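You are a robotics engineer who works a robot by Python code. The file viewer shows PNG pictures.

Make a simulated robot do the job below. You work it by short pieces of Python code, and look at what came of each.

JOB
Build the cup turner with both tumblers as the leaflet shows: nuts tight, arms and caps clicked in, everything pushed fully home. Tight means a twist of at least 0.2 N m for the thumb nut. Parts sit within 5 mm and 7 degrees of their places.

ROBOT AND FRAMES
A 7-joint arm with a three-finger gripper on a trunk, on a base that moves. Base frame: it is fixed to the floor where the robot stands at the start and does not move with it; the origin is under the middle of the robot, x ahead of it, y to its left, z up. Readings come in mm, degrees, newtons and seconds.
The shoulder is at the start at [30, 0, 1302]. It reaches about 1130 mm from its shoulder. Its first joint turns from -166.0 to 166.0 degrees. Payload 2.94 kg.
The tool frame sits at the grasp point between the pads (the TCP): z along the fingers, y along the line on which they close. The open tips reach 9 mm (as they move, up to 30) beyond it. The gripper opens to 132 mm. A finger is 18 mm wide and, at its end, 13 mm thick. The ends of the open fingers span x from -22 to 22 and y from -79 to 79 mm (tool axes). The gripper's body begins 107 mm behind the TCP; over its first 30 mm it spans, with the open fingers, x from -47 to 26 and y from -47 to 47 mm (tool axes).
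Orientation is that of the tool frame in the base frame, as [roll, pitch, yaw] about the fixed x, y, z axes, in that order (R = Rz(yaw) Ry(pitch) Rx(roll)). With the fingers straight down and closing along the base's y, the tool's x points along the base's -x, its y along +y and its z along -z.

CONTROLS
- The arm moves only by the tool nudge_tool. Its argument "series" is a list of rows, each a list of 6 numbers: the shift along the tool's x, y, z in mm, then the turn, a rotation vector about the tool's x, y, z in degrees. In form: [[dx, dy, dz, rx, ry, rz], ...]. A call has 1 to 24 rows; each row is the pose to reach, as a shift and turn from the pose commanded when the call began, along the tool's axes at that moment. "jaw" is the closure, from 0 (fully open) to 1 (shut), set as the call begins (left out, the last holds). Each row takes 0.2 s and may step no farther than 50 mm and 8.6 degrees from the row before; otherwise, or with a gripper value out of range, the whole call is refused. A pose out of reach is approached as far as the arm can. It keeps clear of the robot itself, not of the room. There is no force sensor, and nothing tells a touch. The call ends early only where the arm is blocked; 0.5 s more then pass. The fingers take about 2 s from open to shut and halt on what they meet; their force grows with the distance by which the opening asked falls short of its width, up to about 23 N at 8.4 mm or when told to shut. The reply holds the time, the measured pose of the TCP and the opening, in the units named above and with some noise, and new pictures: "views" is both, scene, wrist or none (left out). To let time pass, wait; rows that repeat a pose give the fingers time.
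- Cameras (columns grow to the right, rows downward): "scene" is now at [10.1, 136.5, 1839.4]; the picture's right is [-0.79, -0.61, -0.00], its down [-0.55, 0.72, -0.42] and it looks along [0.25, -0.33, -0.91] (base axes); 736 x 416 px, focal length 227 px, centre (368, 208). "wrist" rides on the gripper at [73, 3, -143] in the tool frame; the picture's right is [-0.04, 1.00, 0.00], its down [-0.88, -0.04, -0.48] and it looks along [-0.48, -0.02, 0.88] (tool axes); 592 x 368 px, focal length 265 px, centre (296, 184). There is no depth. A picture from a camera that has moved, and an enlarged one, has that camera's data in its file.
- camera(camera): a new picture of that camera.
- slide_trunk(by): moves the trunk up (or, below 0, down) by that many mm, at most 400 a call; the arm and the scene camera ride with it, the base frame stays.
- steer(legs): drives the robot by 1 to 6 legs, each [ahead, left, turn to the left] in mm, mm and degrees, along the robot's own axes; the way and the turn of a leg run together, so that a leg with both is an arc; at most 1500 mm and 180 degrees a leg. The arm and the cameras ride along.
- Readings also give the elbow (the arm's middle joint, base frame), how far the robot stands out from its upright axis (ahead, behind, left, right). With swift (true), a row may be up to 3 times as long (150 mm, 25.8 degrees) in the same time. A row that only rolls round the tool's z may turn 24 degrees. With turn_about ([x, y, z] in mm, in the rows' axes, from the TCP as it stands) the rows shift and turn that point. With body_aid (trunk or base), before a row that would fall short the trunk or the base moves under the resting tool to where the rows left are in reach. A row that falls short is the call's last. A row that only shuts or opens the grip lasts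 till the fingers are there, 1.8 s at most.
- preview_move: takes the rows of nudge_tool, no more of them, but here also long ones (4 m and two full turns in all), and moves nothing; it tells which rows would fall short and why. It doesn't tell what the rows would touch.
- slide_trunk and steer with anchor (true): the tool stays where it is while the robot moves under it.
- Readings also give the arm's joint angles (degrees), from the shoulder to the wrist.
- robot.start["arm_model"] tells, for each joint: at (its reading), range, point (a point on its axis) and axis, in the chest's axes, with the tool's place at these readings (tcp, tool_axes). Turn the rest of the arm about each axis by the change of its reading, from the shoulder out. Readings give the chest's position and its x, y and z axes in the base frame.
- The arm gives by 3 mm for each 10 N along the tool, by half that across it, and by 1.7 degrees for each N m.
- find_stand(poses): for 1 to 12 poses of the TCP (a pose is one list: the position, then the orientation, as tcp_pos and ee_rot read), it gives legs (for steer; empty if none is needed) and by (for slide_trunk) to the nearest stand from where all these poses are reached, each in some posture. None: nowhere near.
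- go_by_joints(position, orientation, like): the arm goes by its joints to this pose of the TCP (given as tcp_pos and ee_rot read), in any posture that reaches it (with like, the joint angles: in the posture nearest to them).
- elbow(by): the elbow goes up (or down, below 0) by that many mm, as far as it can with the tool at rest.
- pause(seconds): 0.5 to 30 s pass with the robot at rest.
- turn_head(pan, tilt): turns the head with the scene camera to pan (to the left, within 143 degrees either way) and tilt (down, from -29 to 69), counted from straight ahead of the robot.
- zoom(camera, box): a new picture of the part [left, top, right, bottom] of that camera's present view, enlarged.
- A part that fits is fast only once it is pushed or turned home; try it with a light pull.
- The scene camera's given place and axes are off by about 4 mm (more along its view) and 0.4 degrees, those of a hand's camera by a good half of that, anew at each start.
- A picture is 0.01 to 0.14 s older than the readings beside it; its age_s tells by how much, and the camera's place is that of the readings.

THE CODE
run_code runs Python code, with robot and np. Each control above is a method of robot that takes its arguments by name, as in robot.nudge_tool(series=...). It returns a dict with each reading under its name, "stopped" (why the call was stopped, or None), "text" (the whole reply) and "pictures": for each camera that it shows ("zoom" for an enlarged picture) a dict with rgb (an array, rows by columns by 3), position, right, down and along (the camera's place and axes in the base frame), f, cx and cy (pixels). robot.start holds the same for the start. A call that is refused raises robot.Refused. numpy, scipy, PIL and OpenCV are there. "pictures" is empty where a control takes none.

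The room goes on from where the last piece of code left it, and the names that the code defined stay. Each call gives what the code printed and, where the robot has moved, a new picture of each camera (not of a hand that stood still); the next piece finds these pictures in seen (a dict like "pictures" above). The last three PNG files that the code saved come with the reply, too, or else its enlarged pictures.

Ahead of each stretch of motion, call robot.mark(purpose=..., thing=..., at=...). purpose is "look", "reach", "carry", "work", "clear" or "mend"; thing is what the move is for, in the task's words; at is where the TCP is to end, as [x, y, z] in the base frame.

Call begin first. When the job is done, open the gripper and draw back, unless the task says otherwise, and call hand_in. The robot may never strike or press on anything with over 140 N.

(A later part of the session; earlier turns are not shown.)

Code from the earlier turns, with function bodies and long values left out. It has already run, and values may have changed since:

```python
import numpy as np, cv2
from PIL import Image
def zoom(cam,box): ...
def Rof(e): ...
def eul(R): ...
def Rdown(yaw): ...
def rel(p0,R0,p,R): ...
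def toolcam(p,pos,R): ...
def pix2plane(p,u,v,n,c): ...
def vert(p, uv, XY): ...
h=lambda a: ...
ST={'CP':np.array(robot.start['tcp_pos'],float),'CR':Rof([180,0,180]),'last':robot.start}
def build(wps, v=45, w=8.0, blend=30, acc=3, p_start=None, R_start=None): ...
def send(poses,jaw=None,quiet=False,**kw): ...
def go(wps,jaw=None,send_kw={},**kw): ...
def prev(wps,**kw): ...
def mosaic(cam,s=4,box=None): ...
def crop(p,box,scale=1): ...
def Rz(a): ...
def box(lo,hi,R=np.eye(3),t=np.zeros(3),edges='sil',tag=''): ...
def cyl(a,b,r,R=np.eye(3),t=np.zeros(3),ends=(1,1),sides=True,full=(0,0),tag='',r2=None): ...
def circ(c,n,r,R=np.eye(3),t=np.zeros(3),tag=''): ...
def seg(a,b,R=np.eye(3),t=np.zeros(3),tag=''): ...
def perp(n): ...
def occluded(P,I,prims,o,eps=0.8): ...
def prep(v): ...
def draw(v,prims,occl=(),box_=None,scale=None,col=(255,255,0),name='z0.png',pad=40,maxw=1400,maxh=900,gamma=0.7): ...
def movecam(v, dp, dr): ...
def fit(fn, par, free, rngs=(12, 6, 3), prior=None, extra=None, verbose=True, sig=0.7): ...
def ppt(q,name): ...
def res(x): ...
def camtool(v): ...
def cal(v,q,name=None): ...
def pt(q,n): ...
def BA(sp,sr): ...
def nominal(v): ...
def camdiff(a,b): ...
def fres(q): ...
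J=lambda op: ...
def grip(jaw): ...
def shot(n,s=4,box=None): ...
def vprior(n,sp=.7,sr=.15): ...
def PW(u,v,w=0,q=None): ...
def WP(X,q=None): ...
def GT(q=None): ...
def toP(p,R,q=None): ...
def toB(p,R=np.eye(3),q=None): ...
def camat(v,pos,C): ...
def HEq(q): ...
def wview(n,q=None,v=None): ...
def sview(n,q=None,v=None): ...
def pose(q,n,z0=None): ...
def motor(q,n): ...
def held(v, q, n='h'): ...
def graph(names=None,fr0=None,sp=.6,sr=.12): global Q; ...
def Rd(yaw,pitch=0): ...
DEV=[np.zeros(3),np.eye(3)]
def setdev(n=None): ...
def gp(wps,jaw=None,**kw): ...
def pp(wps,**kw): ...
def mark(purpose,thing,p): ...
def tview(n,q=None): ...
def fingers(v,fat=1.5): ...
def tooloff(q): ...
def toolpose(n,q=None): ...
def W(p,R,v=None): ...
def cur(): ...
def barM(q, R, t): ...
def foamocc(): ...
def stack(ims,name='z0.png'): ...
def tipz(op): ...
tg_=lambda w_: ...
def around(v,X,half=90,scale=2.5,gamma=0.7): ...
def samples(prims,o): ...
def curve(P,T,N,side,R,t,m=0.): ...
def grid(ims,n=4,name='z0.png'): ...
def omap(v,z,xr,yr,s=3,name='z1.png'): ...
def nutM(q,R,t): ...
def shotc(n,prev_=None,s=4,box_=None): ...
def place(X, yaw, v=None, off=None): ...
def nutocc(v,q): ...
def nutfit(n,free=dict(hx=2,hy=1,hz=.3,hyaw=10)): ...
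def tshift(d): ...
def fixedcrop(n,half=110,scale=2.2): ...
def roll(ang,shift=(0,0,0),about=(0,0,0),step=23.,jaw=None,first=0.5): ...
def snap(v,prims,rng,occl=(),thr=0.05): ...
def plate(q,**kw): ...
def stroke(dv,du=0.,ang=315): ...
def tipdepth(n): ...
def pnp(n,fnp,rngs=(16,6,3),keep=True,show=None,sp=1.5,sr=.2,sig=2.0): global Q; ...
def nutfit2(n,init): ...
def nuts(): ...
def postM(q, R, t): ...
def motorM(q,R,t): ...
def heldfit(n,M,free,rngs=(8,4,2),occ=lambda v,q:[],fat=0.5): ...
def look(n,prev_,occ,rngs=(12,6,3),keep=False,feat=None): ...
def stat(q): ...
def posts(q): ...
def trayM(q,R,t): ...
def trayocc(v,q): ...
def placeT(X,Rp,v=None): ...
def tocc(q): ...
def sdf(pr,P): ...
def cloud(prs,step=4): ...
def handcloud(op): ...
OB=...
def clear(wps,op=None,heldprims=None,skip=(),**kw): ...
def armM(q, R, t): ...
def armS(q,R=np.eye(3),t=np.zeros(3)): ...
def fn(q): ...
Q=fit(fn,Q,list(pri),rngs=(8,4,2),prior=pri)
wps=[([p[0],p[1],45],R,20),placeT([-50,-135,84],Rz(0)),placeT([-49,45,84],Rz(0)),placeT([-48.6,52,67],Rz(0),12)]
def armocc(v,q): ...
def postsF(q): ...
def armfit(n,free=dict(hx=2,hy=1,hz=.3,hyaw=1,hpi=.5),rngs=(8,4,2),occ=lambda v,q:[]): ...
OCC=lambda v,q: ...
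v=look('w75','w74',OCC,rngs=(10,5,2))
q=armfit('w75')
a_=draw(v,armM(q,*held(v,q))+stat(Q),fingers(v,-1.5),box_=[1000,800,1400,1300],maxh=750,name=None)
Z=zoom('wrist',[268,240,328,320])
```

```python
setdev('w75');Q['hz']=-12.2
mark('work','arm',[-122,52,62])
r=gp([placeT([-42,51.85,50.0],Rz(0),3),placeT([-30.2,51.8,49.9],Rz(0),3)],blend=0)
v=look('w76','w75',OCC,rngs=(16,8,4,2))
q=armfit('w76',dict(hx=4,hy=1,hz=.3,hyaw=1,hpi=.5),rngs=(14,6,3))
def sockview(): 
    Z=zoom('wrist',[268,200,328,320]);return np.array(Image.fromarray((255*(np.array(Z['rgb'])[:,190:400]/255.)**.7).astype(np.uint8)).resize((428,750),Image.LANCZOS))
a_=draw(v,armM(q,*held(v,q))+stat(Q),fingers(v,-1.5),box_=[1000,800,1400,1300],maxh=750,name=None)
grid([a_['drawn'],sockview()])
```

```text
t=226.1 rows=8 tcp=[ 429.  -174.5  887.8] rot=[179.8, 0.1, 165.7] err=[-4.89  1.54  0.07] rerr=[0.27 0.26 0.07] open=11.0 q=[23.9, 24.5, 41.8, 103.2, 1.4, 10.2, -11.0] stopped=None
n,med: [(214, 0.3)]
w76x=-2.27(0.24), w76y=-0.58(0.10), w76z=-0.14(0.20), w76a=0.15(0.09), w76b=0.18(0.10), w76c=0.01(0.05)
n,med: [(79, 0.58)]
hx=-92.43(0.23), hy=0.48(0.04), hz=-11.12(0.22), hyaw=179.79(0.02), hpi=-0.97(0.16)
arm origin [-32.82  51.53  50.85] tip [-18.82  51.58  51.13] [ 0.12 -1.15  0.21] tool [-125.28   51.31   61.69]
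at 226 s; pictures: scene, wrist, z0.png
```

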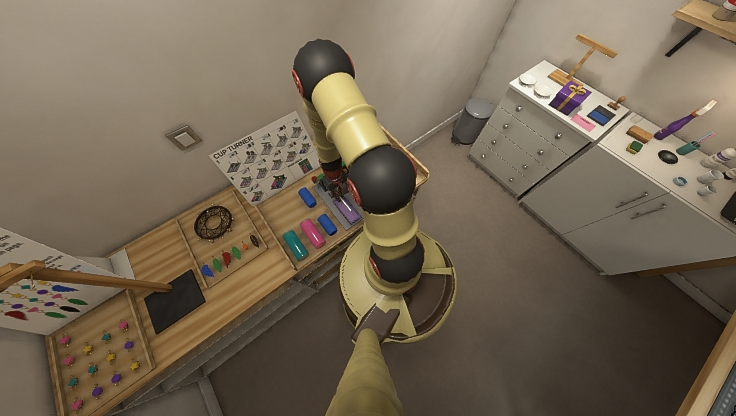

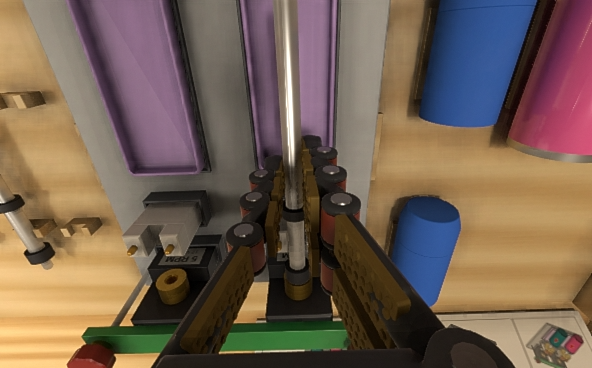

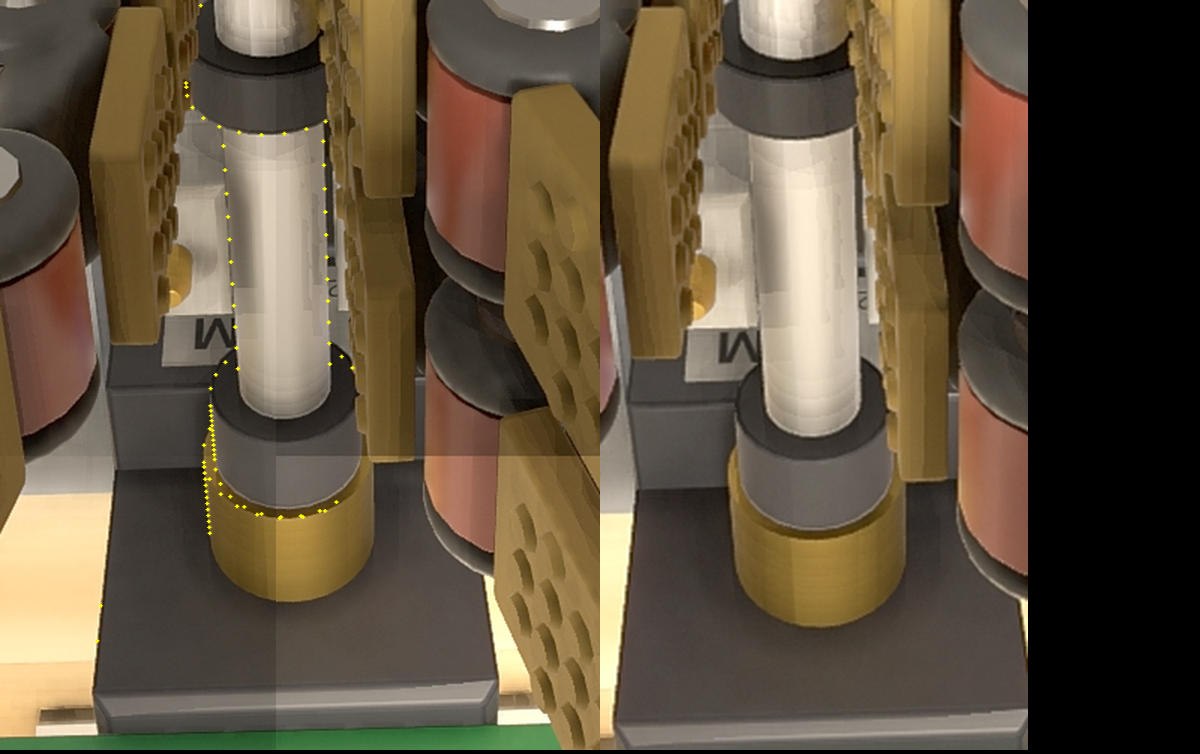

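```python
import inspect
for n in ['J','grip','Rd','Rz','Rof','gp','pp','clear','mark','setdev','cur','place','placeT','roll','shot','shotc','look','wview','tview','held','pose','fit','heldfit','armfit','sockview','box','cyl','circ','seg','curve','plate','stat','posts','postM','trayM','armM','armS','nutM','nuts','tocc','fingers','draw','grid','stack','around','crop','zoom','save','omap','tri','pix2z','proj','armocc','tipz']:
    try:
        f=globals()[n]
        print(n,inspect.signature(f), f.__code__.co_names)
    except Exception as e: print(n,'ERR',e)
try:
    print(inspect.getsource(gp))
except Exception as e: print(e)
print(ST)
print({k_:(round(float(v),2) if np.isscalar(v) else v) for k_,v in Q.items()})
print(OB)
```

```text
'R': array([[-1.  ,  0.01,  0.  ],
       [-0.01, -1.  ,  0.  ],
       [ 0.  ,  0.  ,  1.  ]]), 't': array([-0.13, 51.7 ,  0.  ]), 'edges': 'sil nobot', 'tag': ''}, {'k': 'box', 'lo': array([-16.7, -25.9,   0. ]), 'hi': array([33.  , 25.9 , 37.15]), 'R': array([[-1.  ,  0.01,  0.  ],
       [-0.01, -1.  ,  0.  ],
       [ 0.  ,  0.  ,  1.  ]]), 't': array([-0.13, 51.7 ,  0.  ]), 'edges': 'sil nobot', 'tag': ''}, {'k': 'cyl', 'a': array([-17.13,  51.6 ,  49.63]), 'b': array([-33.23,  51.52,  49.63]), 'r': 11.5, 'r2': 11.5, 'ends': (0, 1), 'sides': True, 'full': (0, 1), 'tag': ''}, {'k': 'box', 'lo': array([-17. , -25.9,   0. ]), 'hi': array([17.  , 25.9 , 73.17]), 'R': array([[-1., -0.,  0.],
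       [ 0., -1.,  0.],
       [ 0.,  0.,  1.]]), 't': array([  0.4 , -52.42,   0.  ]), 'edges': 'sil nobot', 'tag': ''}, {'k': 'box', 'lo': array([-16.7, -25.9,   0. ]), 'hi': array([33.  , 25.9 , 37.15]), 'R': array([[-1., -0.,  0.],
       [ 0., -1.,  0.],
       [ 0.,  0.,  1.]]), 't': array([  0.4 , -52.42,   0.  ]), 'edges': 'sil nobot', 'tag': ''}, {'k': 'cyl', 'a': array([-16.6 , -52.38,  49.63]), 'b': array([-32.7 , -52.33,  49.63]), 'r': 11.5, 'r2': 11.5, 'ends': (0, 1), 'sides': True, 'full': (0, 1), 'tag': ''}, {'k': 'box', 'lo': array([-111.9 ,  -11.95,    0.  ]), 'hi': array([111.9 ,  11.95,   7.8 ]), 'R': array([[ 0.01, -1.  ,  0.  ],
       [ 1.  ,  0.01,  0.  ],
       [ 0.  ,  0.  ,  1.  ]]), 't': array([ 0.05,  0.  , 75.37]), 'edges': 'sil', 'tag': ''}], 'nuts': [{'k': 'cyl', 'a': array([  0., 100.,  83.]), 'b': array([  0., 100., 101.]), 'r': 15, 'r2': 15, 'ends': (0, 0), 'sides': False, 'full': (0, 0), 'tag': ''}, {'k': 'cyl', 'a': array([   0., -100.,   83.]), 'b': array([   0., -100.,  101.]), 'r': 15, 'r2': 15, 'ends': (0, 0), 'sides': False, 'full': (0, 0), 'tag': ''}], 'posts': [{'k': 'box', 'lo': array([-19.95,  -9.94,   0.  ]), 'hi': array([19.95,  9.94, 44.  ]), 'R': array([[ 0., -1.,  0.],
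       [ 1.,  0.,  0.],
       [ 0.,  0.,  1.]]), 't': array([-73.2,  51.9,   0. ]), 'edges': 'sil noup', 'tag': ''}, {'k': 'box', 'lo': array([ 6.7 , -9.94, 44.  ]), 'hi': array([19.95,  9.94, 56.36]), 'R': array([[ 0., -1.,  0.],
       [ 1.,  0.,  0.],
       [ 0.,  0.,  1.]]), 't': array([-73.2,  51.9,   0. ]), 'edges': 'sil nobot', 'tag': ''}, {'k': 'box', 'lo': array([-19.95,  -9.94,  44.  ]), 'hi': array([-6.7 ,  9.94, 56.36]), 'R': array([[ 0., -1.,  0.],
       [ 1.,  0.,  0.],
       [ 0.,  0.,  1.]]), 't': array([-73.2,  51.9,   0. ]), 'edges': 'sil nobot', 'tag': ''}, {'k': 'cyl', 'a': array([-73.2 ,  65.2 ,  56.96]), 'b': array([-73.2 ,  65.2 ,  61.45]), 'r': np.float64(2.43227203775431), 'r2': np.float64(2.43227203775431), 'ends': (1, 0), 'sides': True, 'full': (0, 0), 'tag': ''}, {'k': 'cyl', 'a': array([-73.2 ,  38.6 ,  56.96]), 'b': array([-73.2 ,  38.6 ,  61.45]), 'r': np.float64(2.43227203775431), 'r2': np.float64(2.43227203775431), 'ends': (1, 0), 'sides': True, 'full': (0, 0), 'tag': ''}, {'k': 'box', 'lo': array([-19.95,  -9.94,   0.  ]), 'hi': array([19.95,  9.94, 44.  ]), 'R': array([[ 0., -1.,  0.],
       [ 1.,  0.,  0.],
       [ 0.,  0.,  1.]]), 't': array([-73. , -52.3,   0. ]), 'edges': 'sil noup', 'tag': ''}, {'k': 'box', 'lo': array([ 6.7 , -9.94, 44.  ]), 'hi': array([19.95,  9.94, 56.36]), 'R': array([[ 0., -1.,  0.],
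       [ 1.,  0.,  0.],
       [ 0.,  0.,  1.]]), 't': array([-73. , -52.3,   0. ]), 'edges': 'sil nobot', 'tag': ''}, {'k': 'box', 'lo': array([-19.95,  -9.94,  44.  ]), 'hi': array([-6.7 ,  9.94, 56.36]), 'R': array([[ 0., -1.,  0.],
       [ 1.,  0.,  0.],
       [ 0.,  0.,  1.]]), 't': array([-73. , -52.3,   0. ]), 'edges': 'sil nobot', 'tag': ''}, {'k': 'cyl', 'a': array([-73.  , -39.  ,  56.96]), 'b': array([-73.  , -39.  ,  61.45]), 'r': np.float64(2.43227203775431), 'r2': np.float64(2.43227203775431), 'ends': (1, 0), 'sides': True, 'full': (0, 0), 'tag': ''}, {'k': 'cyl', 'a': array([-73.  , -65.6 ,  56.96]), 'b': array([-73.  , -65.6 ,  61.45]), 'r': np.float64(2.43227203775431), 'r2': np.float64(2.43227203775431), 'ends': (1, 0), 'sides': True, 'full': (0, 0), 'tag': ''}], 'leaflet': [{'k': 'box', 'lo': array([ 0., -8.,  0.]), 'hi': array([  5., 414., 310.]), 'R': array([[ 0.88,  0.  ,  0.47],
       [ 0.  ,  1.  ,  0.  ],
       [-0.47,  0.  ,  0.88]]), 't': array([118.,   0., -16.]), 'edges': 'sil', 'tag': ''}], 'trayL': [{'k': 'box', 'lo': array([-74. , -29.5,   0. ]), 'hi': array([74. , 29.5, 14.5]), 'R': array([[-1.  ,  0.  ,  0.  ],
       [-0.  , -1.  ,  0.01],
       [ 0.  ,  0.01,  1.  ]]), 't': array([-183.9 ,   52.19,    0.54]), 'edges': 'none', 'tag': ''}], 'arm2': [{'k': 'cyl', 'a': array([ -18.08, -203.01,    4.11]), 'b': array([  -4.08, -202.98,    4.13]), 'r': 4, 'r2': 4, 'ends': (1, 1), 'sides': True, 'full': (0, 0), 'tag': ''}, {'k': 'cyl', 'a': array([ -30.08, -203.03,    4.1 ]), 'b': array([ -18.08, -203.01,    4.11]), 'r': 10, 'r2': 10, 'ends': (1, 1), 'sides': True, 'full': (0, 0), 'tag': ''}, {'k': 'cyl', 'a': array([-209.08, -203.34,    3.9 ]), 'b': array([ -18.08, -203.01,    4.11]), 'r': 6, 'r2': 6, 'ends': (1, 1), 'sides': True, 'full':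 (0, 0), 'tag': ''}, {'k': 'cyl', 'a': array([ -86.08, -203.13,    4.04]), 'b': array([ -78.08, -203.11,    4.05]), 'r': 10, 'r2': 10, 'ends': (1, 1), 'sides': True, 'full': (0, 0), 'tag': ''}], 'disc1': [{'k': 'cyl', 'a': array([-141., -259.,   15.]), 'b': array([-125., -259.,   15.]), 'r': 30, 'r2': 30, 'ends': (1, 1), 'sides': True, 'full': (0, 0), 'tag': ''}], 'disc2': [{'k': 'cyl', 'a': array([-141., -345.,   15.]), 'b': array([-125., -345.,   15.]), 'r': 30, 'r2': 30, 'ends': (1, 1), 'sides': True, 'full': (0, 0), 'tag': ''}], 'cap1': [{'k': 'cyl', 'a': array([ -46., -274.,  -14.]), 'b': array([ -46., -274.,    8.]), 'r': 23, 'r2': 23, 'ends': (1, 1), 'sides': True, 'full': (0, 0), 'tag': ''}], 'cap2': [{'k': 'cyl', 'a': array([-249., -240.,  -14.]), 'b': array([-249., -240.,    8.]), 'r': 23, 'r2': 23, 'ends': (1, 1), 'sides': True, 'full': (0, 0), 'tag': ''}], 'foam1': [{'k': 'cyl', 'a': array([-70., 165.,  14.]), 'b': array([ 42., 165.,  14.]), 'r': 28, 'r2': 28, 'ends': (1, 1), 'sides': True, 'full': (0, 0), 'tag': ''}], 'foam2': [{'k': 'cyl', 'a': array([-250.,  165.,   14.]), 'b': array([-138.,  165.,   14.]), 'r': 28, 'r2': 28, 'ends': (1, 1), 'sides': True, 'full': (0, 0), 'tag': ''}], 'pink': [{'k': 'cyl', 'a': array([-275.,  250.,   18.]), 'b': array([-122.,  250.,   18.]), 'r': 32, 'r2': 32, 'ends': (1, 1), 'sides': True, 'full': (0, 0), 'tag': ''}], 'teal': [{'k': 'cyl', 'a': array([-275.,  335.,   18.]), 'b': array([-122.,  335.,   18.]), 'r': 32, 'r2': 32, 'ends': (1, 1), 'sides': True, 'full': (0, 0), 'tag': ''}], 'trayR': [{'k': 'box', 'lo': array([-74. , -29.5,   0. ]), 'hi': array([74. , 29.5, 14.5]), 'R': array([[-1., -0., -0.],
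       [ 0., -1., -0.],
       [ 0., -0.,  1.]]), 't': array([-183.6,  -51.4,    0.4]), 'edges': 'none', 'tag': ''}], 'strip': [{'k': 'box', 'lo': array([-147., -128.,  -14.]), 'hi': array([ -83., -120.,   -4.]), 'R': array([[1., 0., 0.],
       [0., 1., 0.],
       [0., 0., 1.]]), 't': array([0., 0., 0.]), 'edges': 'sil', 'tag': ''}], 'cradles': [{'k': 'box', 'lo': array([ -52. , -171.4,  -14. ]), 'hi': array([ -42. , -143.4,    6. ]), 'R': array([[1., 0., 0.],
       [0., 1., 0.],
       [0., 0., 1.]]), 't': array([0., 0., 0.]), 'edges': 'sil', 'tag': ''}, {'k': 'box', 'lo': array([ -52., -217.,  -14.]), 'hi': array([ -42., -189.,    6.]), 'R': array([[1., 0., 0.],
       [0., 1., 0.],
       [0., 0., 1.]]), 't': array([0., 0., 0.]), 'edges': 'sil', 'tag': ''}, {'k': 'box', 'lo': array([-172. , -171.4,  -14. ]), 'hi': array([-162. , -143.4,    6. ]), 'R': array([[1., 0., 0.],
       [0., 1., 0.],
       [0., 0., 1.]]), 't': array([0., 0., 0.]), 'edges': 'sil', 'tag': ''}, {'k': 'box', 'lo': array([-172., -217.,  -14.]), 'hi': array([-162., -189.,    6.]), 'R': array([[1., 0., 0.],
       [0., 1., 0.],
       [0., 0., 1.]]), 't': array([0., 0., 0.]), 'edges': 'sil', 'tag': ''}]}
at 226 s; pictures: none, as the robot has not moved
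```

```python
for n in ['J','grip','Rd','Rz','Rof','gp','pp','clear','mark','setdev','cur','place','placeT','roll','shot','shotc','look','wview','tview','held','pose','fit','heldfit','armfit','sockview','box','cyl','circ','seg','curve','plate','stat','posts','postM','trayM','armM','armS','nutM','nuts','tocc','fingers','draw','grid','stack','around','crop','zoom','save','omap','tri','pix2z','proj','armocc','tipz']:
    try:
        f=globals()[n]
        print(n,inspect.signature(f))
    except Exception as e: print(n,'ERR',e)
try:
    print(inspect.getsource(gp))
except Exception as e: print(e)
print({a:(np.round(b,2).tolist() if isinstance(b,np.ndarray) else str(b)[:200]) for a,b in ST.items()})
print({k_:(round(float(v),2)) for k_,v in Q.items() if np.isscalar(v)})
```

```text
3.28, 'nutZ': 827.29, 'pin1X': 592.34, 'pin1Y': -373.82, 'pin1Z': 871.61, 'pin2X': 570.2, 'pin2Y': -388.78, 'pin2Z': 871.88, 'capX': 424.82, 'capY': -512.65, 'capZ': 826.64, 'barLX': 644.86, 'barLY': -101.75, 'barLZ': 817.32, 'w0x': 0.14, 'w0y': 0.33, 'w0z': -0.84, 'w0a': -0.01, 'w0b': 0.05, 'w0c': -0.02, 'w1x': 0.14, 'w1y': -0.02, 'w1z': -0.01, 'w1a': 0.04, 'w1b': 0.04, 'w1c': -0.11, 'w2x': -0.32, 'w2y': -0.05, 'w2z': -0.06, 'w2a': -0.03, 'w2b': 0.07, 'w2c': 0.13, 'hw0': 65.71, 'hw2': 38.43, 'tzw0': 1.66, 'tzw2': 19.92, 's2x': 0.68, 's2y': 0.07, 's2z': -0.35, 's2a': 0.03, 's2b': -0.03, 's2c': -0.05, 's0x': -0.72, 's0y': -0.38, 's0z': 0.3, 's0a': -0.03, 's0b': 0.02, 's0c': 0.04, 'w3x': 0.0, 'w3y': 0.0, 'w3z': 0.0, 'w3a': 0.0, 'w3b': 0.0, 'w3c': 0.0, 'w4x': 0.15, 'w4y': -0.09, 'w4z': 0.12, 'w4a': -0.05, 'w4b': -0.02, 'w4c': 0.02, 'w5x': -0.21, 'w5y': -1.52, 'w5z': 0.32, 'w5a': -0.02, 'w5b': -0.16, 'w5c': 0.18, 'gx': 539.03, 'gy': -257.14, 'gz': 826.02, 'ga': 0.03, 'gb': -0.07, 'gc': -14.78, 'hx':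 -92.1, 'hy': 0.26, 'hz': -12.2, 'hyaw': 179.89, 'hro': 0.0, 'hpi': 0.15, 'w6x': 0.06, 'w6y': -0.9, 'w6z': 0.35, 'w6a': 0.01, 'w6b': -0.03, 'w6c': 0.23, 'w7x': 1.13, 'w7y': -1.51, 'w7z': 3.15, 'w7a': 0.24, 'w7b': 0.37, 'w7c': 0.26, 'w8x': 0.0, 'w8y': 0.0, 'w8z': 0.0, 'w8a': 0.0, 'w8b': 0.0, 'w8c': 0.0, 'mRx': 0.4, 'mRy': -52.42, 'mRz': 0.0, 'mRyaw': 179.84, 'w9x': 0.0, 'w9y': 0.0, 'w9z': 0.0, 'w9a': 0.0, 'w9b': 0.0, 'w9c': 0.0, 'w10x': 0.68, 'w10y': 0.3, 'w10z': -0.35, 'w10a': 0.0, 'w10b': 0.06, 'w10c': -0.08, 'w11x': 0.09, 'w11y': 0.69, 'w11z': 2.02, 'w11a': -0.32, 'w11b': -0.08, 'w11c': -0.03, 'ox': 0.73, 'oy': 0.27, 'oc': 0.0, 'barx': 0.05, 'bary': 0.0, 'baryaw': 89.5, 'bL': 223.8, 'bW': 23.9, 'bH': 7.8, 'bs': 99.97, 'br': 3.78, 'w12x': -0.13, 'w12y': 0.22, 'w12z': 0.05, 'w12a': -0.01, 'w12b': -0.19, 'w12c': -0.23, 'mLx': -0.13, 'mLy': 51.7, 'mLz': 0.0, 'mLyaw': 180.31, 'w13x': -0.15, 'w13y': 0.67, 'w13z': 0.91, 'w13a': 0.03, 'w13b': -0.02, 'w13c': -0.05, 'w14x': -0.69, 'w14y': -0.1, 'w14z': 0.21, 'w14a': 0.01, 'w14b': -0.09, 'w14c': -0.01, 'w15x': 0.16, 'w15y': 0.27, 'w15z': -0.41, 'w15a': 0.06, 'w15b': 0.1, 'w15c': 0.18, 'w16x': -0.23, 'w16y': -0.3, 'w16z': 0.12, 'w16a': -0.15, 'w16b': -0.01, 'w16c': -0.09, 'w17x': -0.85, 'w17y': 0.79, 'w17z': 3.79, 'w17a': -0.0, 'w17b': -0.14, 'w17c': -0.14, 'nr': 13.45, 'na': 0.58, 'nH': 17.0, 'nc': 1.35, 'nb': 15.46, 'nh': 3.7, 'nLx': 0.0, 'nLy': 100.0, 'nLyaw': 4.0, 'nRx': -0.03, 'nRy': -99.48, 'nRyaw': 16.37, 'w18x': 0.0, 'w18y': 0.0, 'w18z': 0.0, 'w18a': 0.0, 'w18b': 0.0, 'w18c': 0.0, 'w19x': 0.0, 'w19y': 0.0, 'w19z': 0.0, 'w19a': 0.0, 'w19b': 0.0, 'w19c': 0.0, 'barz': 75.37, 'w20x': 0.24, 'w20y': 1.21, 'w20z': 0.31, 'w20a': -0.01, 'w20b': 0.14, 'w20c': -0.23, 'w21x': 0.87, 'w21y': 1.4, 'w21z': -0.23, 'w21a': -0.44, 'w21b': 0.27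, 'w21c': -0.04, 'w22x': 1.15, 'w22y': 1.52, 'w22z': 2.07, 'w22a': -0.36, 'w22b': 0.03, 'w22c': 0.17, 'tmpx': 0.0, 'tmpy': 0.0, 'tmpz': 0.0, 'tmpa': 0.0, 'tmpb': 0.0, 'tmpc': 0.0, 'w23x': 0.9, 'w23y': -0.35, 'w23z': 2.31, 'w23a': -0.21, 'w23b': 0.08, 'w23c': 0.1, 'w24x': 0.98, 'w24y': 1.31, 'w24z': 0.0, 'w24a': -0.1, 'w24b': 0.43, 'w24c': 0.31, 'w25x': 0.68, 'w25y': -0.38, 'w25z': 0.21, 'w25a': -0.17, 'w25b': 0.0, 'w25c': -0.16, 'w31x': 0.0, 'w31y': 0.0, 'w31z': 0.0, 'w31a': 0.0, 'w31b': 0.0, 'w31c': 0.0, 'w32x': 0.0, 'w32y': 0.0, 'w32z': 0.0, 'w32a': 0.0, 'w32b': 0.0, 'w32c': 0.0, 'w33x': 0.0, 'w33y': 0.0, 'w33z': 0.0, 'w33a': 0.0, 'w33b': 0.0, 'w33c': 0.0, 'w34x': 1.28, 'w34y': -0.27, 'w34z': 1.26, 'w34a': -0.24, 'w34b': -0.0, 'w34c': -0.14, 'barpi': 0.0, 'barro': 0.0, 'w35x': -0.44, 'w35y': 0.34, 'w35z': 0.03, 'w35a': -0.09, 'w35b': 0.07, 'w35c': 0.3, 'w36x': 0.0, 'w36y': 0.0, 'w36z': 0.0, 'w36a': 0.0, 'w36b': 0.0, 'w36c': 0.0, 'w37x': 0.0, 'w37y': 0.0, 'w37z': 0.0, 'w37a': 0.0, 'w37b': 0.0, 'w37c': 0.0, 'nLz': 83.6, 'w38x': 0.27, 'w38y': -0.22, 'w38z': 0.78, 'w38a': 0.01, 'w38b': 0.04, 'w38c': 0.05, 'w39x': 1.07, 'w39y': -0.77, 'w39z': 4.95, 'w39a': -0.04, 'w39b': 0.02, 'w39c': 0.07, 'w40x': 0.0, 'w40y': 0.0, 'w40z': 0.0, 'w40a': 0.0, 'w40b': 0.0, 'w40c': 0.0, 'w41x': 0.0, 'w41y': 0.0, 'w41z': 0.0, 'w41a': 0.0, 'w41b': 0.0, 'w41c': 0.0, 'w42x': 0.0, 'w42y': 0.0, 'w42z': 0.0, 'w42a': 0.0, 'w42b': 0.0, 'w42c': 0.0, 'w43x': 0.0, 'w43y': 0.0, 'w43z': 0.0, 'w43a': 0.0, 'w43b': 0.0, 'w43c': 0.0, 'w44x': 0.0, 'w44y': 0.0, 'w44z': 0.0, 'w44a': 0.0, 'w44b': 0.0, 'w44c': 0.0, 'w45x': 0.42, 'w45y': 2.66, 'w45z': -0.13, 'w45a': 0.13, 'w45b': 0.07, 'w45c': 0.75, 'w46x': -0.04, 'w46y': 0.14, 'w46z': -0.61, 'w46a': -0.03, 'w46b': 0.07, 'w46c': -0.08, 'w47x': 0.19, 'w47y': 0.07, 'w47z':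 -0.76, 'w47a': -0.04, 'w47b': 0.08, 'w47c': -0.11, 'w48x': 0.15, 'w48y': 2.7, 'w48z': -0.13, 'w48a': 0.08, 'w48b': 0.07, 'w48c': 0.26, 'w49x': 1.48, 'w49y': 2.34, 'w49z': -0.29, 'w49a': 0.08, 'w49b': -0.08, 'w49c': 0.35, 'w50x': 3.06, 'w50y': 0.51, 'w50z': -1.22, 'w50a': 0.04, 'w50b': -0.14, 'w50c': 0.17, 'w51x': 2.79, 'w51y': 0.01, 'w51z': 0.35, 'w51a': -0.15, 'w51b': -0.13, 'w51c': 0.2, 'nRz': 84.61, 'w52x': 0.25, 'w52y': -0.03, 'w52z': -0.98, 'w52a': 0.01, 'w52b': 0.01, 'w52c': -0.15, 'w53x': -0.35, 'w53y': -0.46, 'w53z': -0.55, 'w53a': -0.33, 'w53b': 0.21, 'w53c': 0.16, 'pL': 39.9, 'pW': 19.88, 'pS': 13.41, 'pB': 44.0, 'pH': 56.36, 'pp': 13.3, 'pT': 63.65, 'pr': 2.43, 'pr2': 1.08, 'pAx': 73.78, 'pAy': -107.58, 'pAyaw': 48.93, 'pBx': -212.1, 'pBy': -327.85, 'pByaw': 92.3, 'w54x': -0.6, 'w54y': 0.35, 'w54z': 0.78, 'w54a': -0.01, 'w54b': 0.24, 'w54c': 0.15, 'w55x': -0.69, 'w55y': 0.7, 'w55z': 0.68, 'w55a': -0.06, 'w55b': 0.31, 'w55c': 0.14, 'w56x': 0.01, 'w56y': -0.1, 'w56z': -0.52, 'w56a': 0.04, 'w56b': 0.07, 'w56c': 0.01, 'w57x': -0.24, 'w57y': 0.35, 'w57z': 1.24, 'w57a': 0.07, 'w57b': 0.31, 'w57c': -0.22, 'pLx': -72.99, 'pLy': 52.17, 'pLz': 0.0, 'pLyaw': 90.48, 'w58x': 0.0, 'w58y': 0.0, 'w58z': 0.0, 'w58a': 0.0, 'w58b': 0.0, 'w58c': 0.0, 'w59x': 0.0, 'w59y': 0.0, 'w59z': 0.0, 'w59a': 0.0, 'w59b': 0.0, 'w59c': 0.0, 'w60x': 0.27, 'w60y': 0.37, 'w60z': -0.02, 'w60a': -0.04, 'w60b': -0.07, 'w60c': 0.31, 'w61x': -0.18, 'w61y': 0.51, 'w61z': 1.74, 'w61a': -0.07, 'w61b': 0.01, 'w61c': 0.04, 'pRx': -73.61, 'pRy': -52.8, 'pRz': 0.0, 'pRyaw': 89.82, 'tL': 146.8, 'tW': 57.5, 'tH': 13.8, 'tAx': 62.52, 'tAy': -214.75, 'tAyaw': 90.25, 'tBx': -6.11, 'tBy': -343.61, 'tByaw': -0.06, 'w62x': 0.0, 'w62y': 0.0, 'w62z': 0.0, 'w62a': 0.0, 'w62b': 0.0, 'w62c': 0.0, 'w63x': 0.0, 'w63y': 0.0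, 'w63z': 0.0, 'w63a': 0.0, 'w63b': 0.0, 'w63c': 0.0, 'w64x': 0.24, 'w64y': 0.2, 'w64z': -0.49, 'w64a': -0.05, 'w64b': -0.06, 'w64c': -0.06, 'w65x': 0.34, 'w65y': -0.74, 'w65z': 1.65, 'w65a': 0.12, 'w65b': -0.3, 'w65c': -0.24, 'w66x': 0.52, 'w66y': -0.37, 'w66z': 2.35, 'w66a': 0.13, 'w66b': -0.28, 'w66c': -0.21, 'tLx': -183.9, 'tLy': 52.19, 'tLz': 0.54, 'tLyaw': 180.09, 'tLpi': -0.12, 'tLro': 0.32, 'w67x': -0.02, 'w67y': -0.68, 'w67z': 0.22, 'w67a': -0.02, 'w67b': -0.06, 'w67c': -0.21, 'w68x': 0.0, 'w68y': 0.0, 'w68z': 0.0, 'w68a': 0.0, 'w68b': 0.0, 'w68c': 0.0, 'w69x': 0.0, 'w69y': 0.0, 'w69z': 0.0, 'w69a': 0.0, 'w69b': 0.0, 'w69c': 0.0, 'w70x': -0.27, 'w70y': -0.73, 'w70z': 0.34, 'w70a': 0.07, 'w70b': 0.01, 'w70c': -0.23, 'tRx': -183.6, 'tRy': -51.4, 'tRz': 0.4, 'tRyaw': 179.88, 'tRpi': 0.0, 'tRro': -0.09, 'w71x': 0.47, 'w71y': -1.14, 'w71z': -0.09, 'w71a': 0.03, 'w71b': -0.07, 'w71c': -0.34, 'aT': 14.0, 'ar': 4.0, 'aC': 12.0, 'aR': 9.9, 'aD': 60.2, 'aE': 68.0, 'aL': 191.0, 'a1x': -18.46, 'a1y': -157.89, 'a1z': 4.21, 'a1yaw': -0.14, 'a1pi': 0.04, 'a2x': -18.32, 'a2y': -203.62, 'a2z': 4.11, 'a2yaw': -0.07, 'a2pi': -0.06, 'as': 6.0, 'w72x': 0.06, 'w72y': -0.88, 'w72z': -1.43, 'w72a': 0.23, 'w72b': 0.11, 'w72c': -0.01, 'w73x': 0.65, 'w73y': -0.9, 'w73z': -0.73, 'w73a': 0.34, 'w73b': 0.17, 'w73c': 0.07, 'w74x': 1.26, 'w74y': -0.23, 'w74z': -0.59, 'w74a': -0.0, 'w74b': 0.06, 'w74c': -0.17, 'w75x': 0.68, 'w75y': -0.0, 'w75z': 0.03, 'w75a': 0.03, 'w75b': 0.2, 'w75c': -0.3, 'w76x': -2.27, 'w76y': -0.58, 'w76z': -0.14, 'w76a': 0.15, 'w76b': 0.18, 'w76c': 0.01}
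at 226 s; pictures: none, as the robot has not moved
```

```python
print(cur()[0],DEV[0])
s0=sockview()
tg=placeT([-34.8,51.7,49.9],Rz(0),3)
mark('work','left arm (light pull check)',tg[0])
r=gp([tg]);print(r['text'][:200] if isinstance(r,dict) else r)
s1=sockview()
look('w77','w76',OCC)
Qt=armfit('w77')
grid([s0,s1],2)
```

```text
[-122.33   51.88   61.86] [ 0.68 -0.    0.03]
t=227.0 rows=3 tcp=[ 429.  -174.5  887.8] rot=[179.9, 0.2, 165.7] err=[-0.41  0.46  0.07] rerr=[0.15 0.19 0.07] open=11.0 q=[23.9, 24.3, 41.9, 103.4, 1.4, 10.0, -11.1] stopped=None
time: 227.0
tcp_pos: [429.0, -174.5, 887.8]
ee_rot: [179.9, 0.2, 165.7]
opening: 11.0
joint angles: [23.9, 24.3, 41.9, 103.4, 1.4, 10.0, -11.1]
elbow: [313.3, -129.2, 1559.7]
joints allow a turn about
n,med: [(143, 0.37)]
w77x=-3.17(0.39), w77y=-0.47(0.10), w77z=-0.21(0.23), w77a=0.03(0.09), w77b=0.21(0.10), w77c=-0.04(0.06)
n,med: [(76, 0.54)]
hx=-92.34(0.22), hy=0.43(0.04), hz=-11.09(0.21), hyaw=179.82(0.02), hpi=-0.96(0.15)
arm origin [-38.41  51.49  50.77] tip [-24.42  51.54  51.04] [ 0.  -1.1  0.2] tool [-130.78   51.32   61.62]
at 227 s; pictures: scene, wrist, z0.png
```

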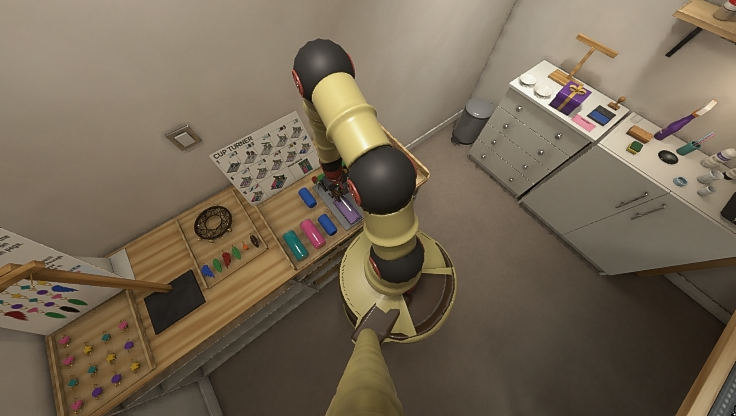

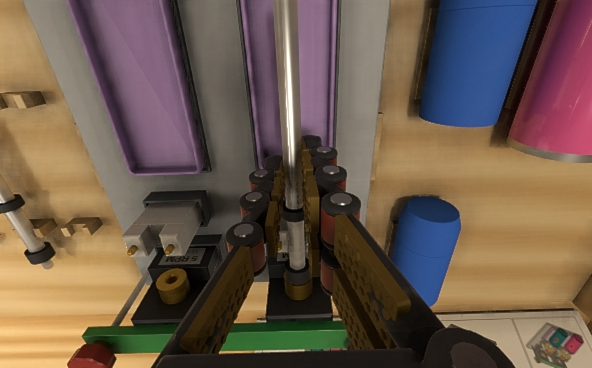

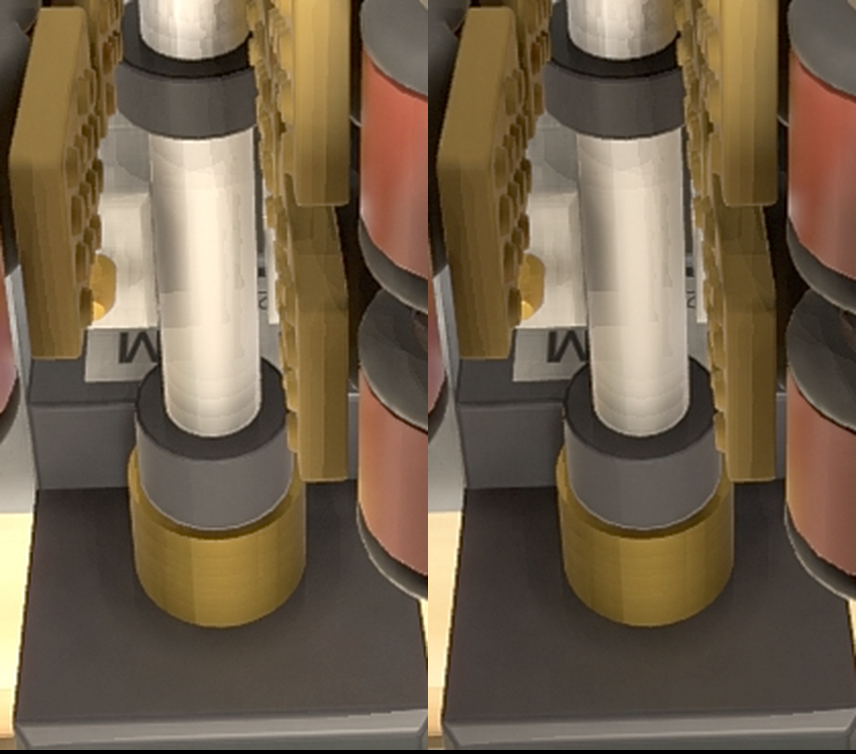

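```python
tg=placeT([-37.3,51.7,49.9],Rz(0),3)
r=gp([tg])
s2=sockview()
grid([s0,s1,s2],3)
```

```text
t=227.3 rows=1 tcp=[ 428.9 -174.6  887.9] rot=[179.9, 0.6, 165.8] err=[ 1.9  -0.27  0.17] rerr=[ 0.05 -0.2   0.17] open=11.0 q=[24.0, 24.0, 42.0, 103.7, 1.8, 9.4, -11.6] stopped=None
at 227 s; pictures: scene, wrist, z0.png
```

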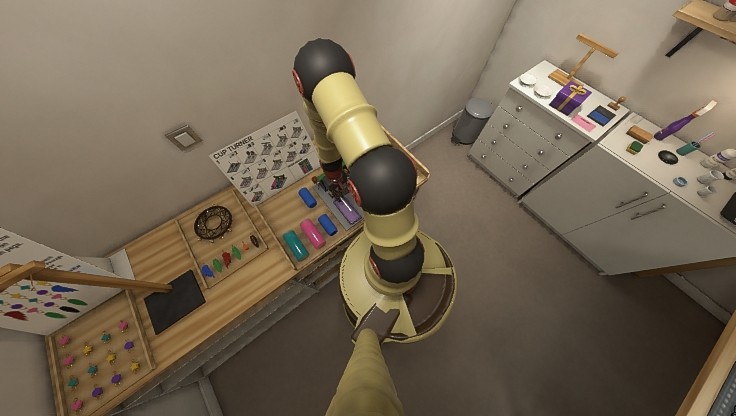

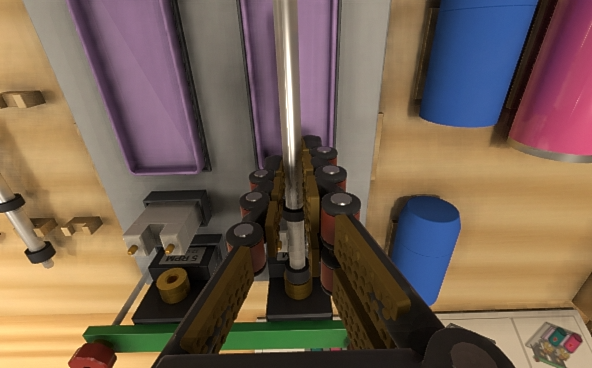

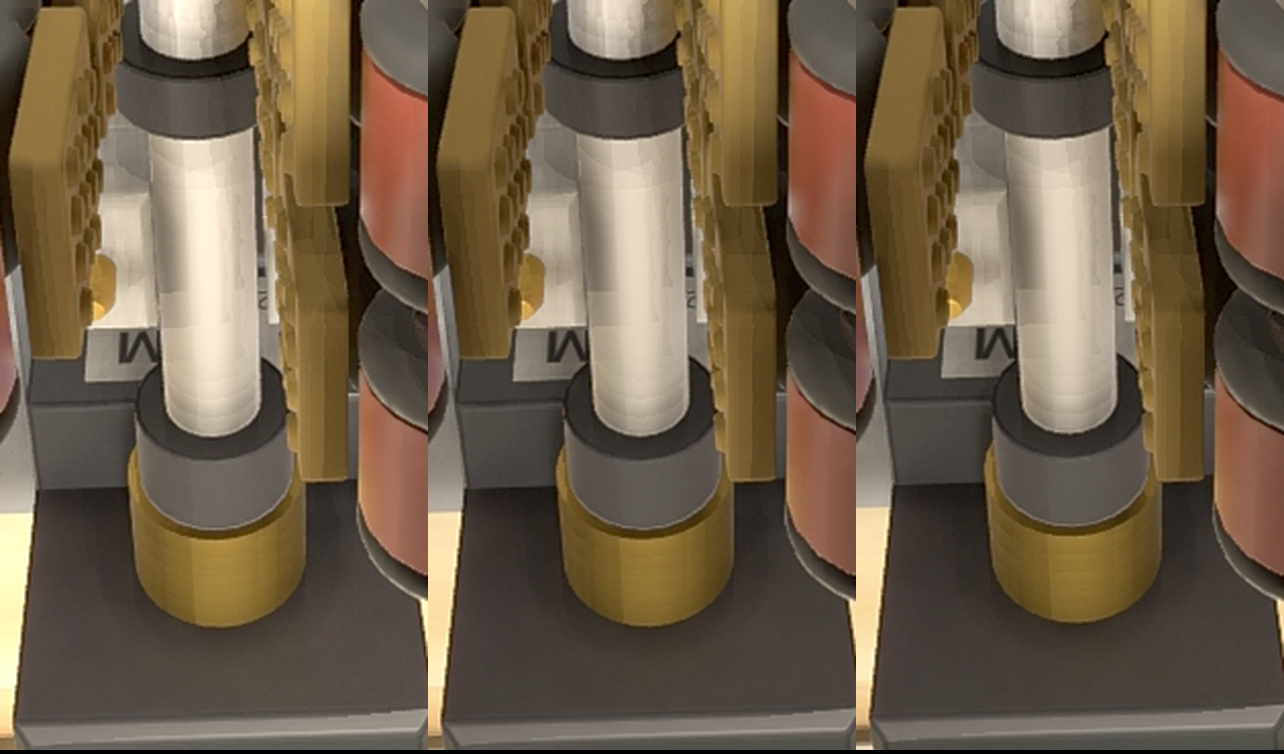

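```python
Q.update(aLx=-33.,aLy=51.6,aLz=49.8,aLyaw=0.1)
OB['armL']=armS(Q,*pose(Q,'aL'))
print(OB['armL'][0])
t0=placeT([-33.6,51.7,49.9],Rz(0))
g2=np.array([Q['a2x']-92.5,Q['a2y'],15.2])
wps=[(t0[0]+[0,0,50],Rd(180),25),(np.array([-115,-60,112.]),Rd(180),45),(g2+[0,0,85],Rd(180),45),(g2+[0,0,45],Rd(180),25)]
clear([t0]+wps,op=24,blend=25)
```

```text
{'k': 'cyl', 'a': array([-33. ,  51.6,  49.8]), 'b': array([-19.  ,  51.62,  49.8 ]), 'r': 4, 'r2': 4, 'ends': (1, 1), 'sides': True, 'full': (0, 0), 'tag': ''}
rows 11 near: {('hand', 'armL'): (3.4, 1.2), ('hand', 'disc1'): (8.2, 11.0)}
at 227 s; pictures: none, as the robot has not moved
```

```python
mark('clear','left arm',t0[0]+[0,0,50])
r=gp([t0],jaw=J(24))
if r['opening']<20: r=grip(J(24))
setdev(None)
mark('reach','second arm',g2)
r=gp(wps,blend=25)
shot('w78')
v=wview('w78')
c=draw(v,armM(Q,*pose(Q,'a2')),fingers(v),box_=[700,0,1700,1472])
```

```text
t=228.5 rows=1 tcp=[ 428.5 -174.   888.1] rot=[-179.9, 0.3, 165.8] err=[-2.08  1.27  0.37] rerr=[-0.07  0.14  0.17] open=23.4 q=[23.6, 25.3, 40.1, 104.6, -0.8, 9.5, -8.7] stopped=None
t=231.1 rows=11 tcp=[ 378.1 -426.8  887.2] rot=[179.9, -0.2, 165.4] err=[-2.38 -0.6   1.22] rerr=[0.13 0.24 0.18] open=23.4 q=[50.9, 35.3, 33.6, 89.0, 0.3, 21.9, -36.6] stopped=None
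at 231 s; pictures: scene, wrist, z0.png
```

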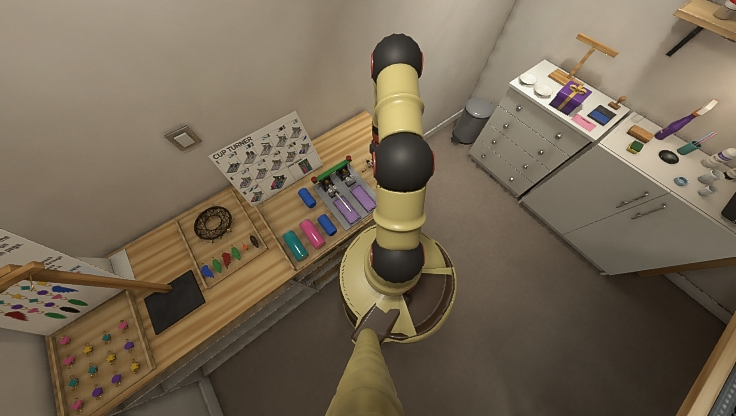

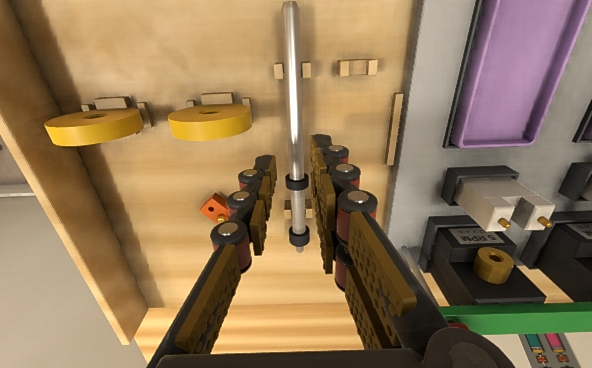

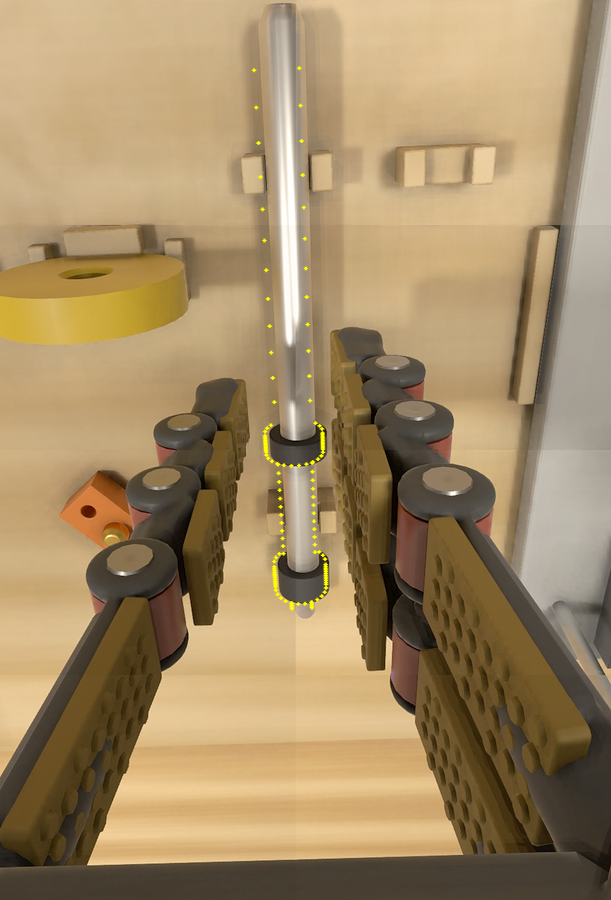

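```python
def fn(q):
    v=wview('w78',q);return [(v,armM(q,*pose(q,'a2')),fingers(v))]
Qt=fit(fn,Q,['a2x','a2y','a2yaw'],rngs=(14,6,3),prior=dict(a2x=2,a2y=2,a2yaw=1))
v=wview('w78');print(v['tp'],eul(v['tR']))
c=draw(v,armM(Qt,*pose(Qt,'a2')),fingers(v),box_=[1000,0,1400,1100])
```

```text
n,med: [(126, 0.18)]
a2x=-18.07(0.05), a2y=-202.18(0.02), a2yaw=-0.18(0.02)
[-110.82 -203.62   60.2 ] [180.   0. 180.]
at 231 s; pictures: z0.png
```

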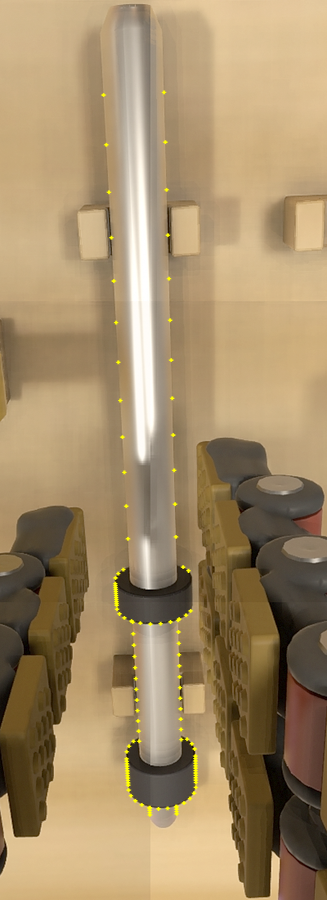

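```python
g2=np.array([Qt['a2x']-92.5,-202.5,15.2])
clear([(g2,Rd(180),15)],op=24,skip=('arm2',))
mark('reach','second arm',g2)
r=gp([(g2,Rd(179.9),15)])
shot('w79')
Q.update(a2x=Qt['a2x'],a2y=Qt['a2y'],a2yaw=Qt['a2yaw'])
def fn(q):
    v=wview('w79',q);return [(v,armM(q,*pose(q,'a2')),fingers(v,-1))]
Qt=fit(fn,Q,['a2x','a2y','a2yaw'],rngs=(14,6,3),prior=dict(a2x=2,a2y=2,a2yaw=1))
v=wview('w79');print(v['tp'],eul(v['tR']))
c=draw(v,armM(Qt,*pose(Qt,'a2')),fingers(v,-1),box_=[700,0,1700,1300])
```

```text
rows 5 near: {('hand', 'disc1'): (5.1, 3.3), ('hand', 'floor'): (3.9, 5.0)}
t=232.4 rows=5 tcp=[ 380.1 -424.3  842.6] rot=[179.9, -0.2, 165.3] err=[-0.96  0.88  1.62] rerr=[0.13 0.24 0.18] open=23.4 q=[50.7, 40.2, 34.8, 85.9, 0.3, 19.0, -36.3] stopped=None
n,med: [(132, 0.21)]
a2x=-18.24(0.05), a2y=-203.35(0.02), a2yaw=-0.25(0.01)
[-110.57 -202.5    15.2 ] [180.    0.  179.9]
at 232 s; pictures: scene, wrist, z0.png
```

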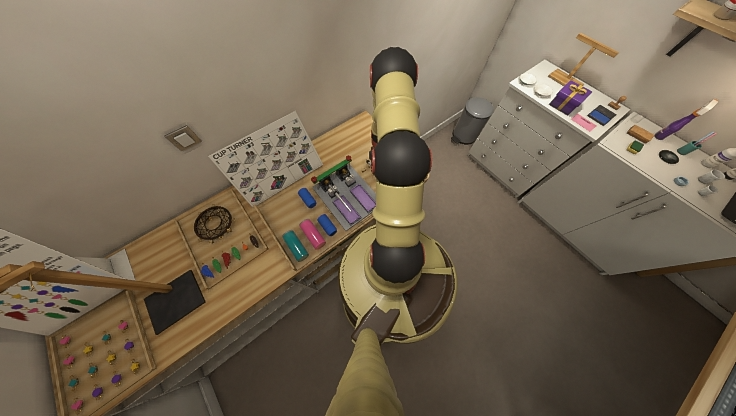

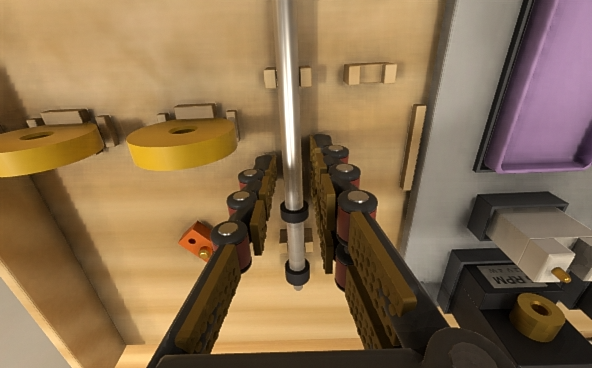

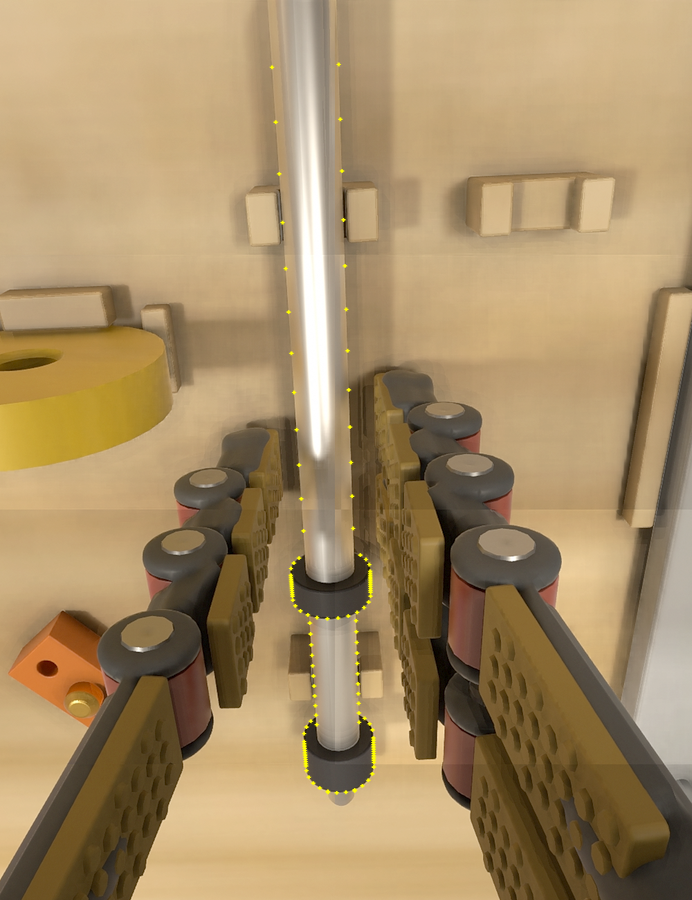

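```python
Q.update(a2x=Qt['a2x'],a2y=Qt['a2y'],a2yaw=Qt['a2yaw'])
r=grip(1.0)
shot('w80')
Q.update(hx=-92.3,hy=.26,hz=-11.2,hyaw=179.89,hpi=0,hro=0)
Qt=armfit('w80')
v=wview('w80')
c=draw(v,armM(Qt,*held(v,Qt)),fingers(v,-1),box_=[700,0,1700,1300])
```

```text
t=233.4 rows=1 tcp=[ 379.5 -424.4  842.7] rot=[179.8, -0.2, 165.4] err=[-1.56  0.78  1.72] rerr=[0.23 0.22 0.28] open=10.8 q=[50.7, 40.3, 34.8, 85.9, 0.3, 19.0, -36.4] stopped=None
n,med: [(82, 0.14)]
hx=-92.22(0.21), hy=0.21(0.03), hz=-11.14(0.18), hyaw=179.93(0.01), hpi=0.04(0.11)
arm origin [ -18.35 -202.87    4.06] tip [  -4.35 -202.91    4.05] [-0.    0.04 -0.17] tool [-110.57 -202.5    15.2 ]
at 233 s; pictures: scene, wrist, z0.png
```

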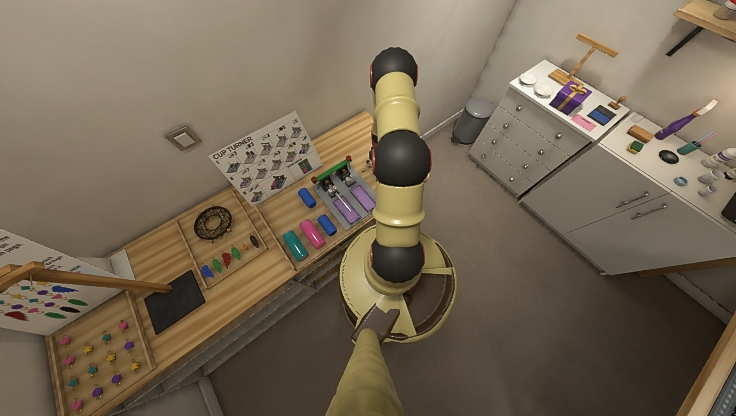

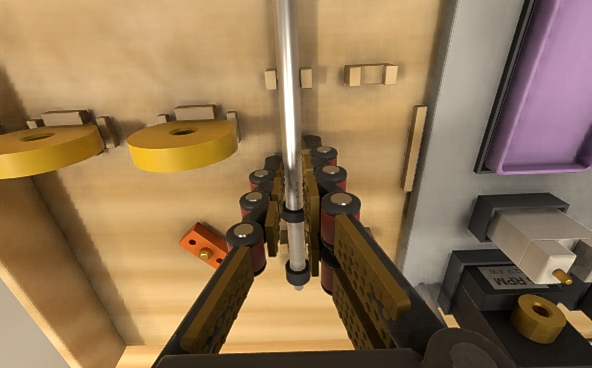

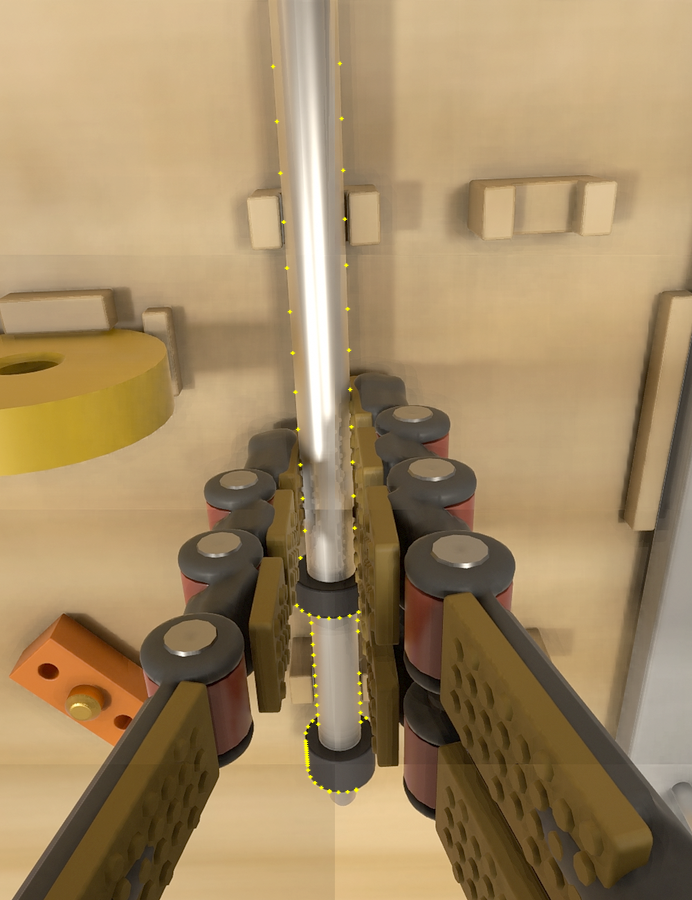

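```python
Q.update({k_:Qt[k_] for k_ in ('hx','hy','hz','hyaw','hpi')})
OB.pop('arm2',None)
p0=cur()[0]
wps=[(p0+[0,0,28],Rd(179.9),18),placeT([-42,-185,72],Rz(0),35),placeT([-49,-130,84],Rz(0),40),placeT([-49,-52.5,84],Rz(0),35),placeT([-49,-52.5,67],Rz(0),12)]
clear(wps,heldprims=armS(Q),blend=20,skip=('floor',))
```

```text
rows 10 near: {('hand', 'disc1'): (5.6, 0.5), ('part', 'cradles'): (-3.9, 0.5), ('part', 'motors'): (2.4, 10.0), ('part', 'posts'): (4.0, 10.0)}
at 233 s; pictures: none, as the robot has not moved
```

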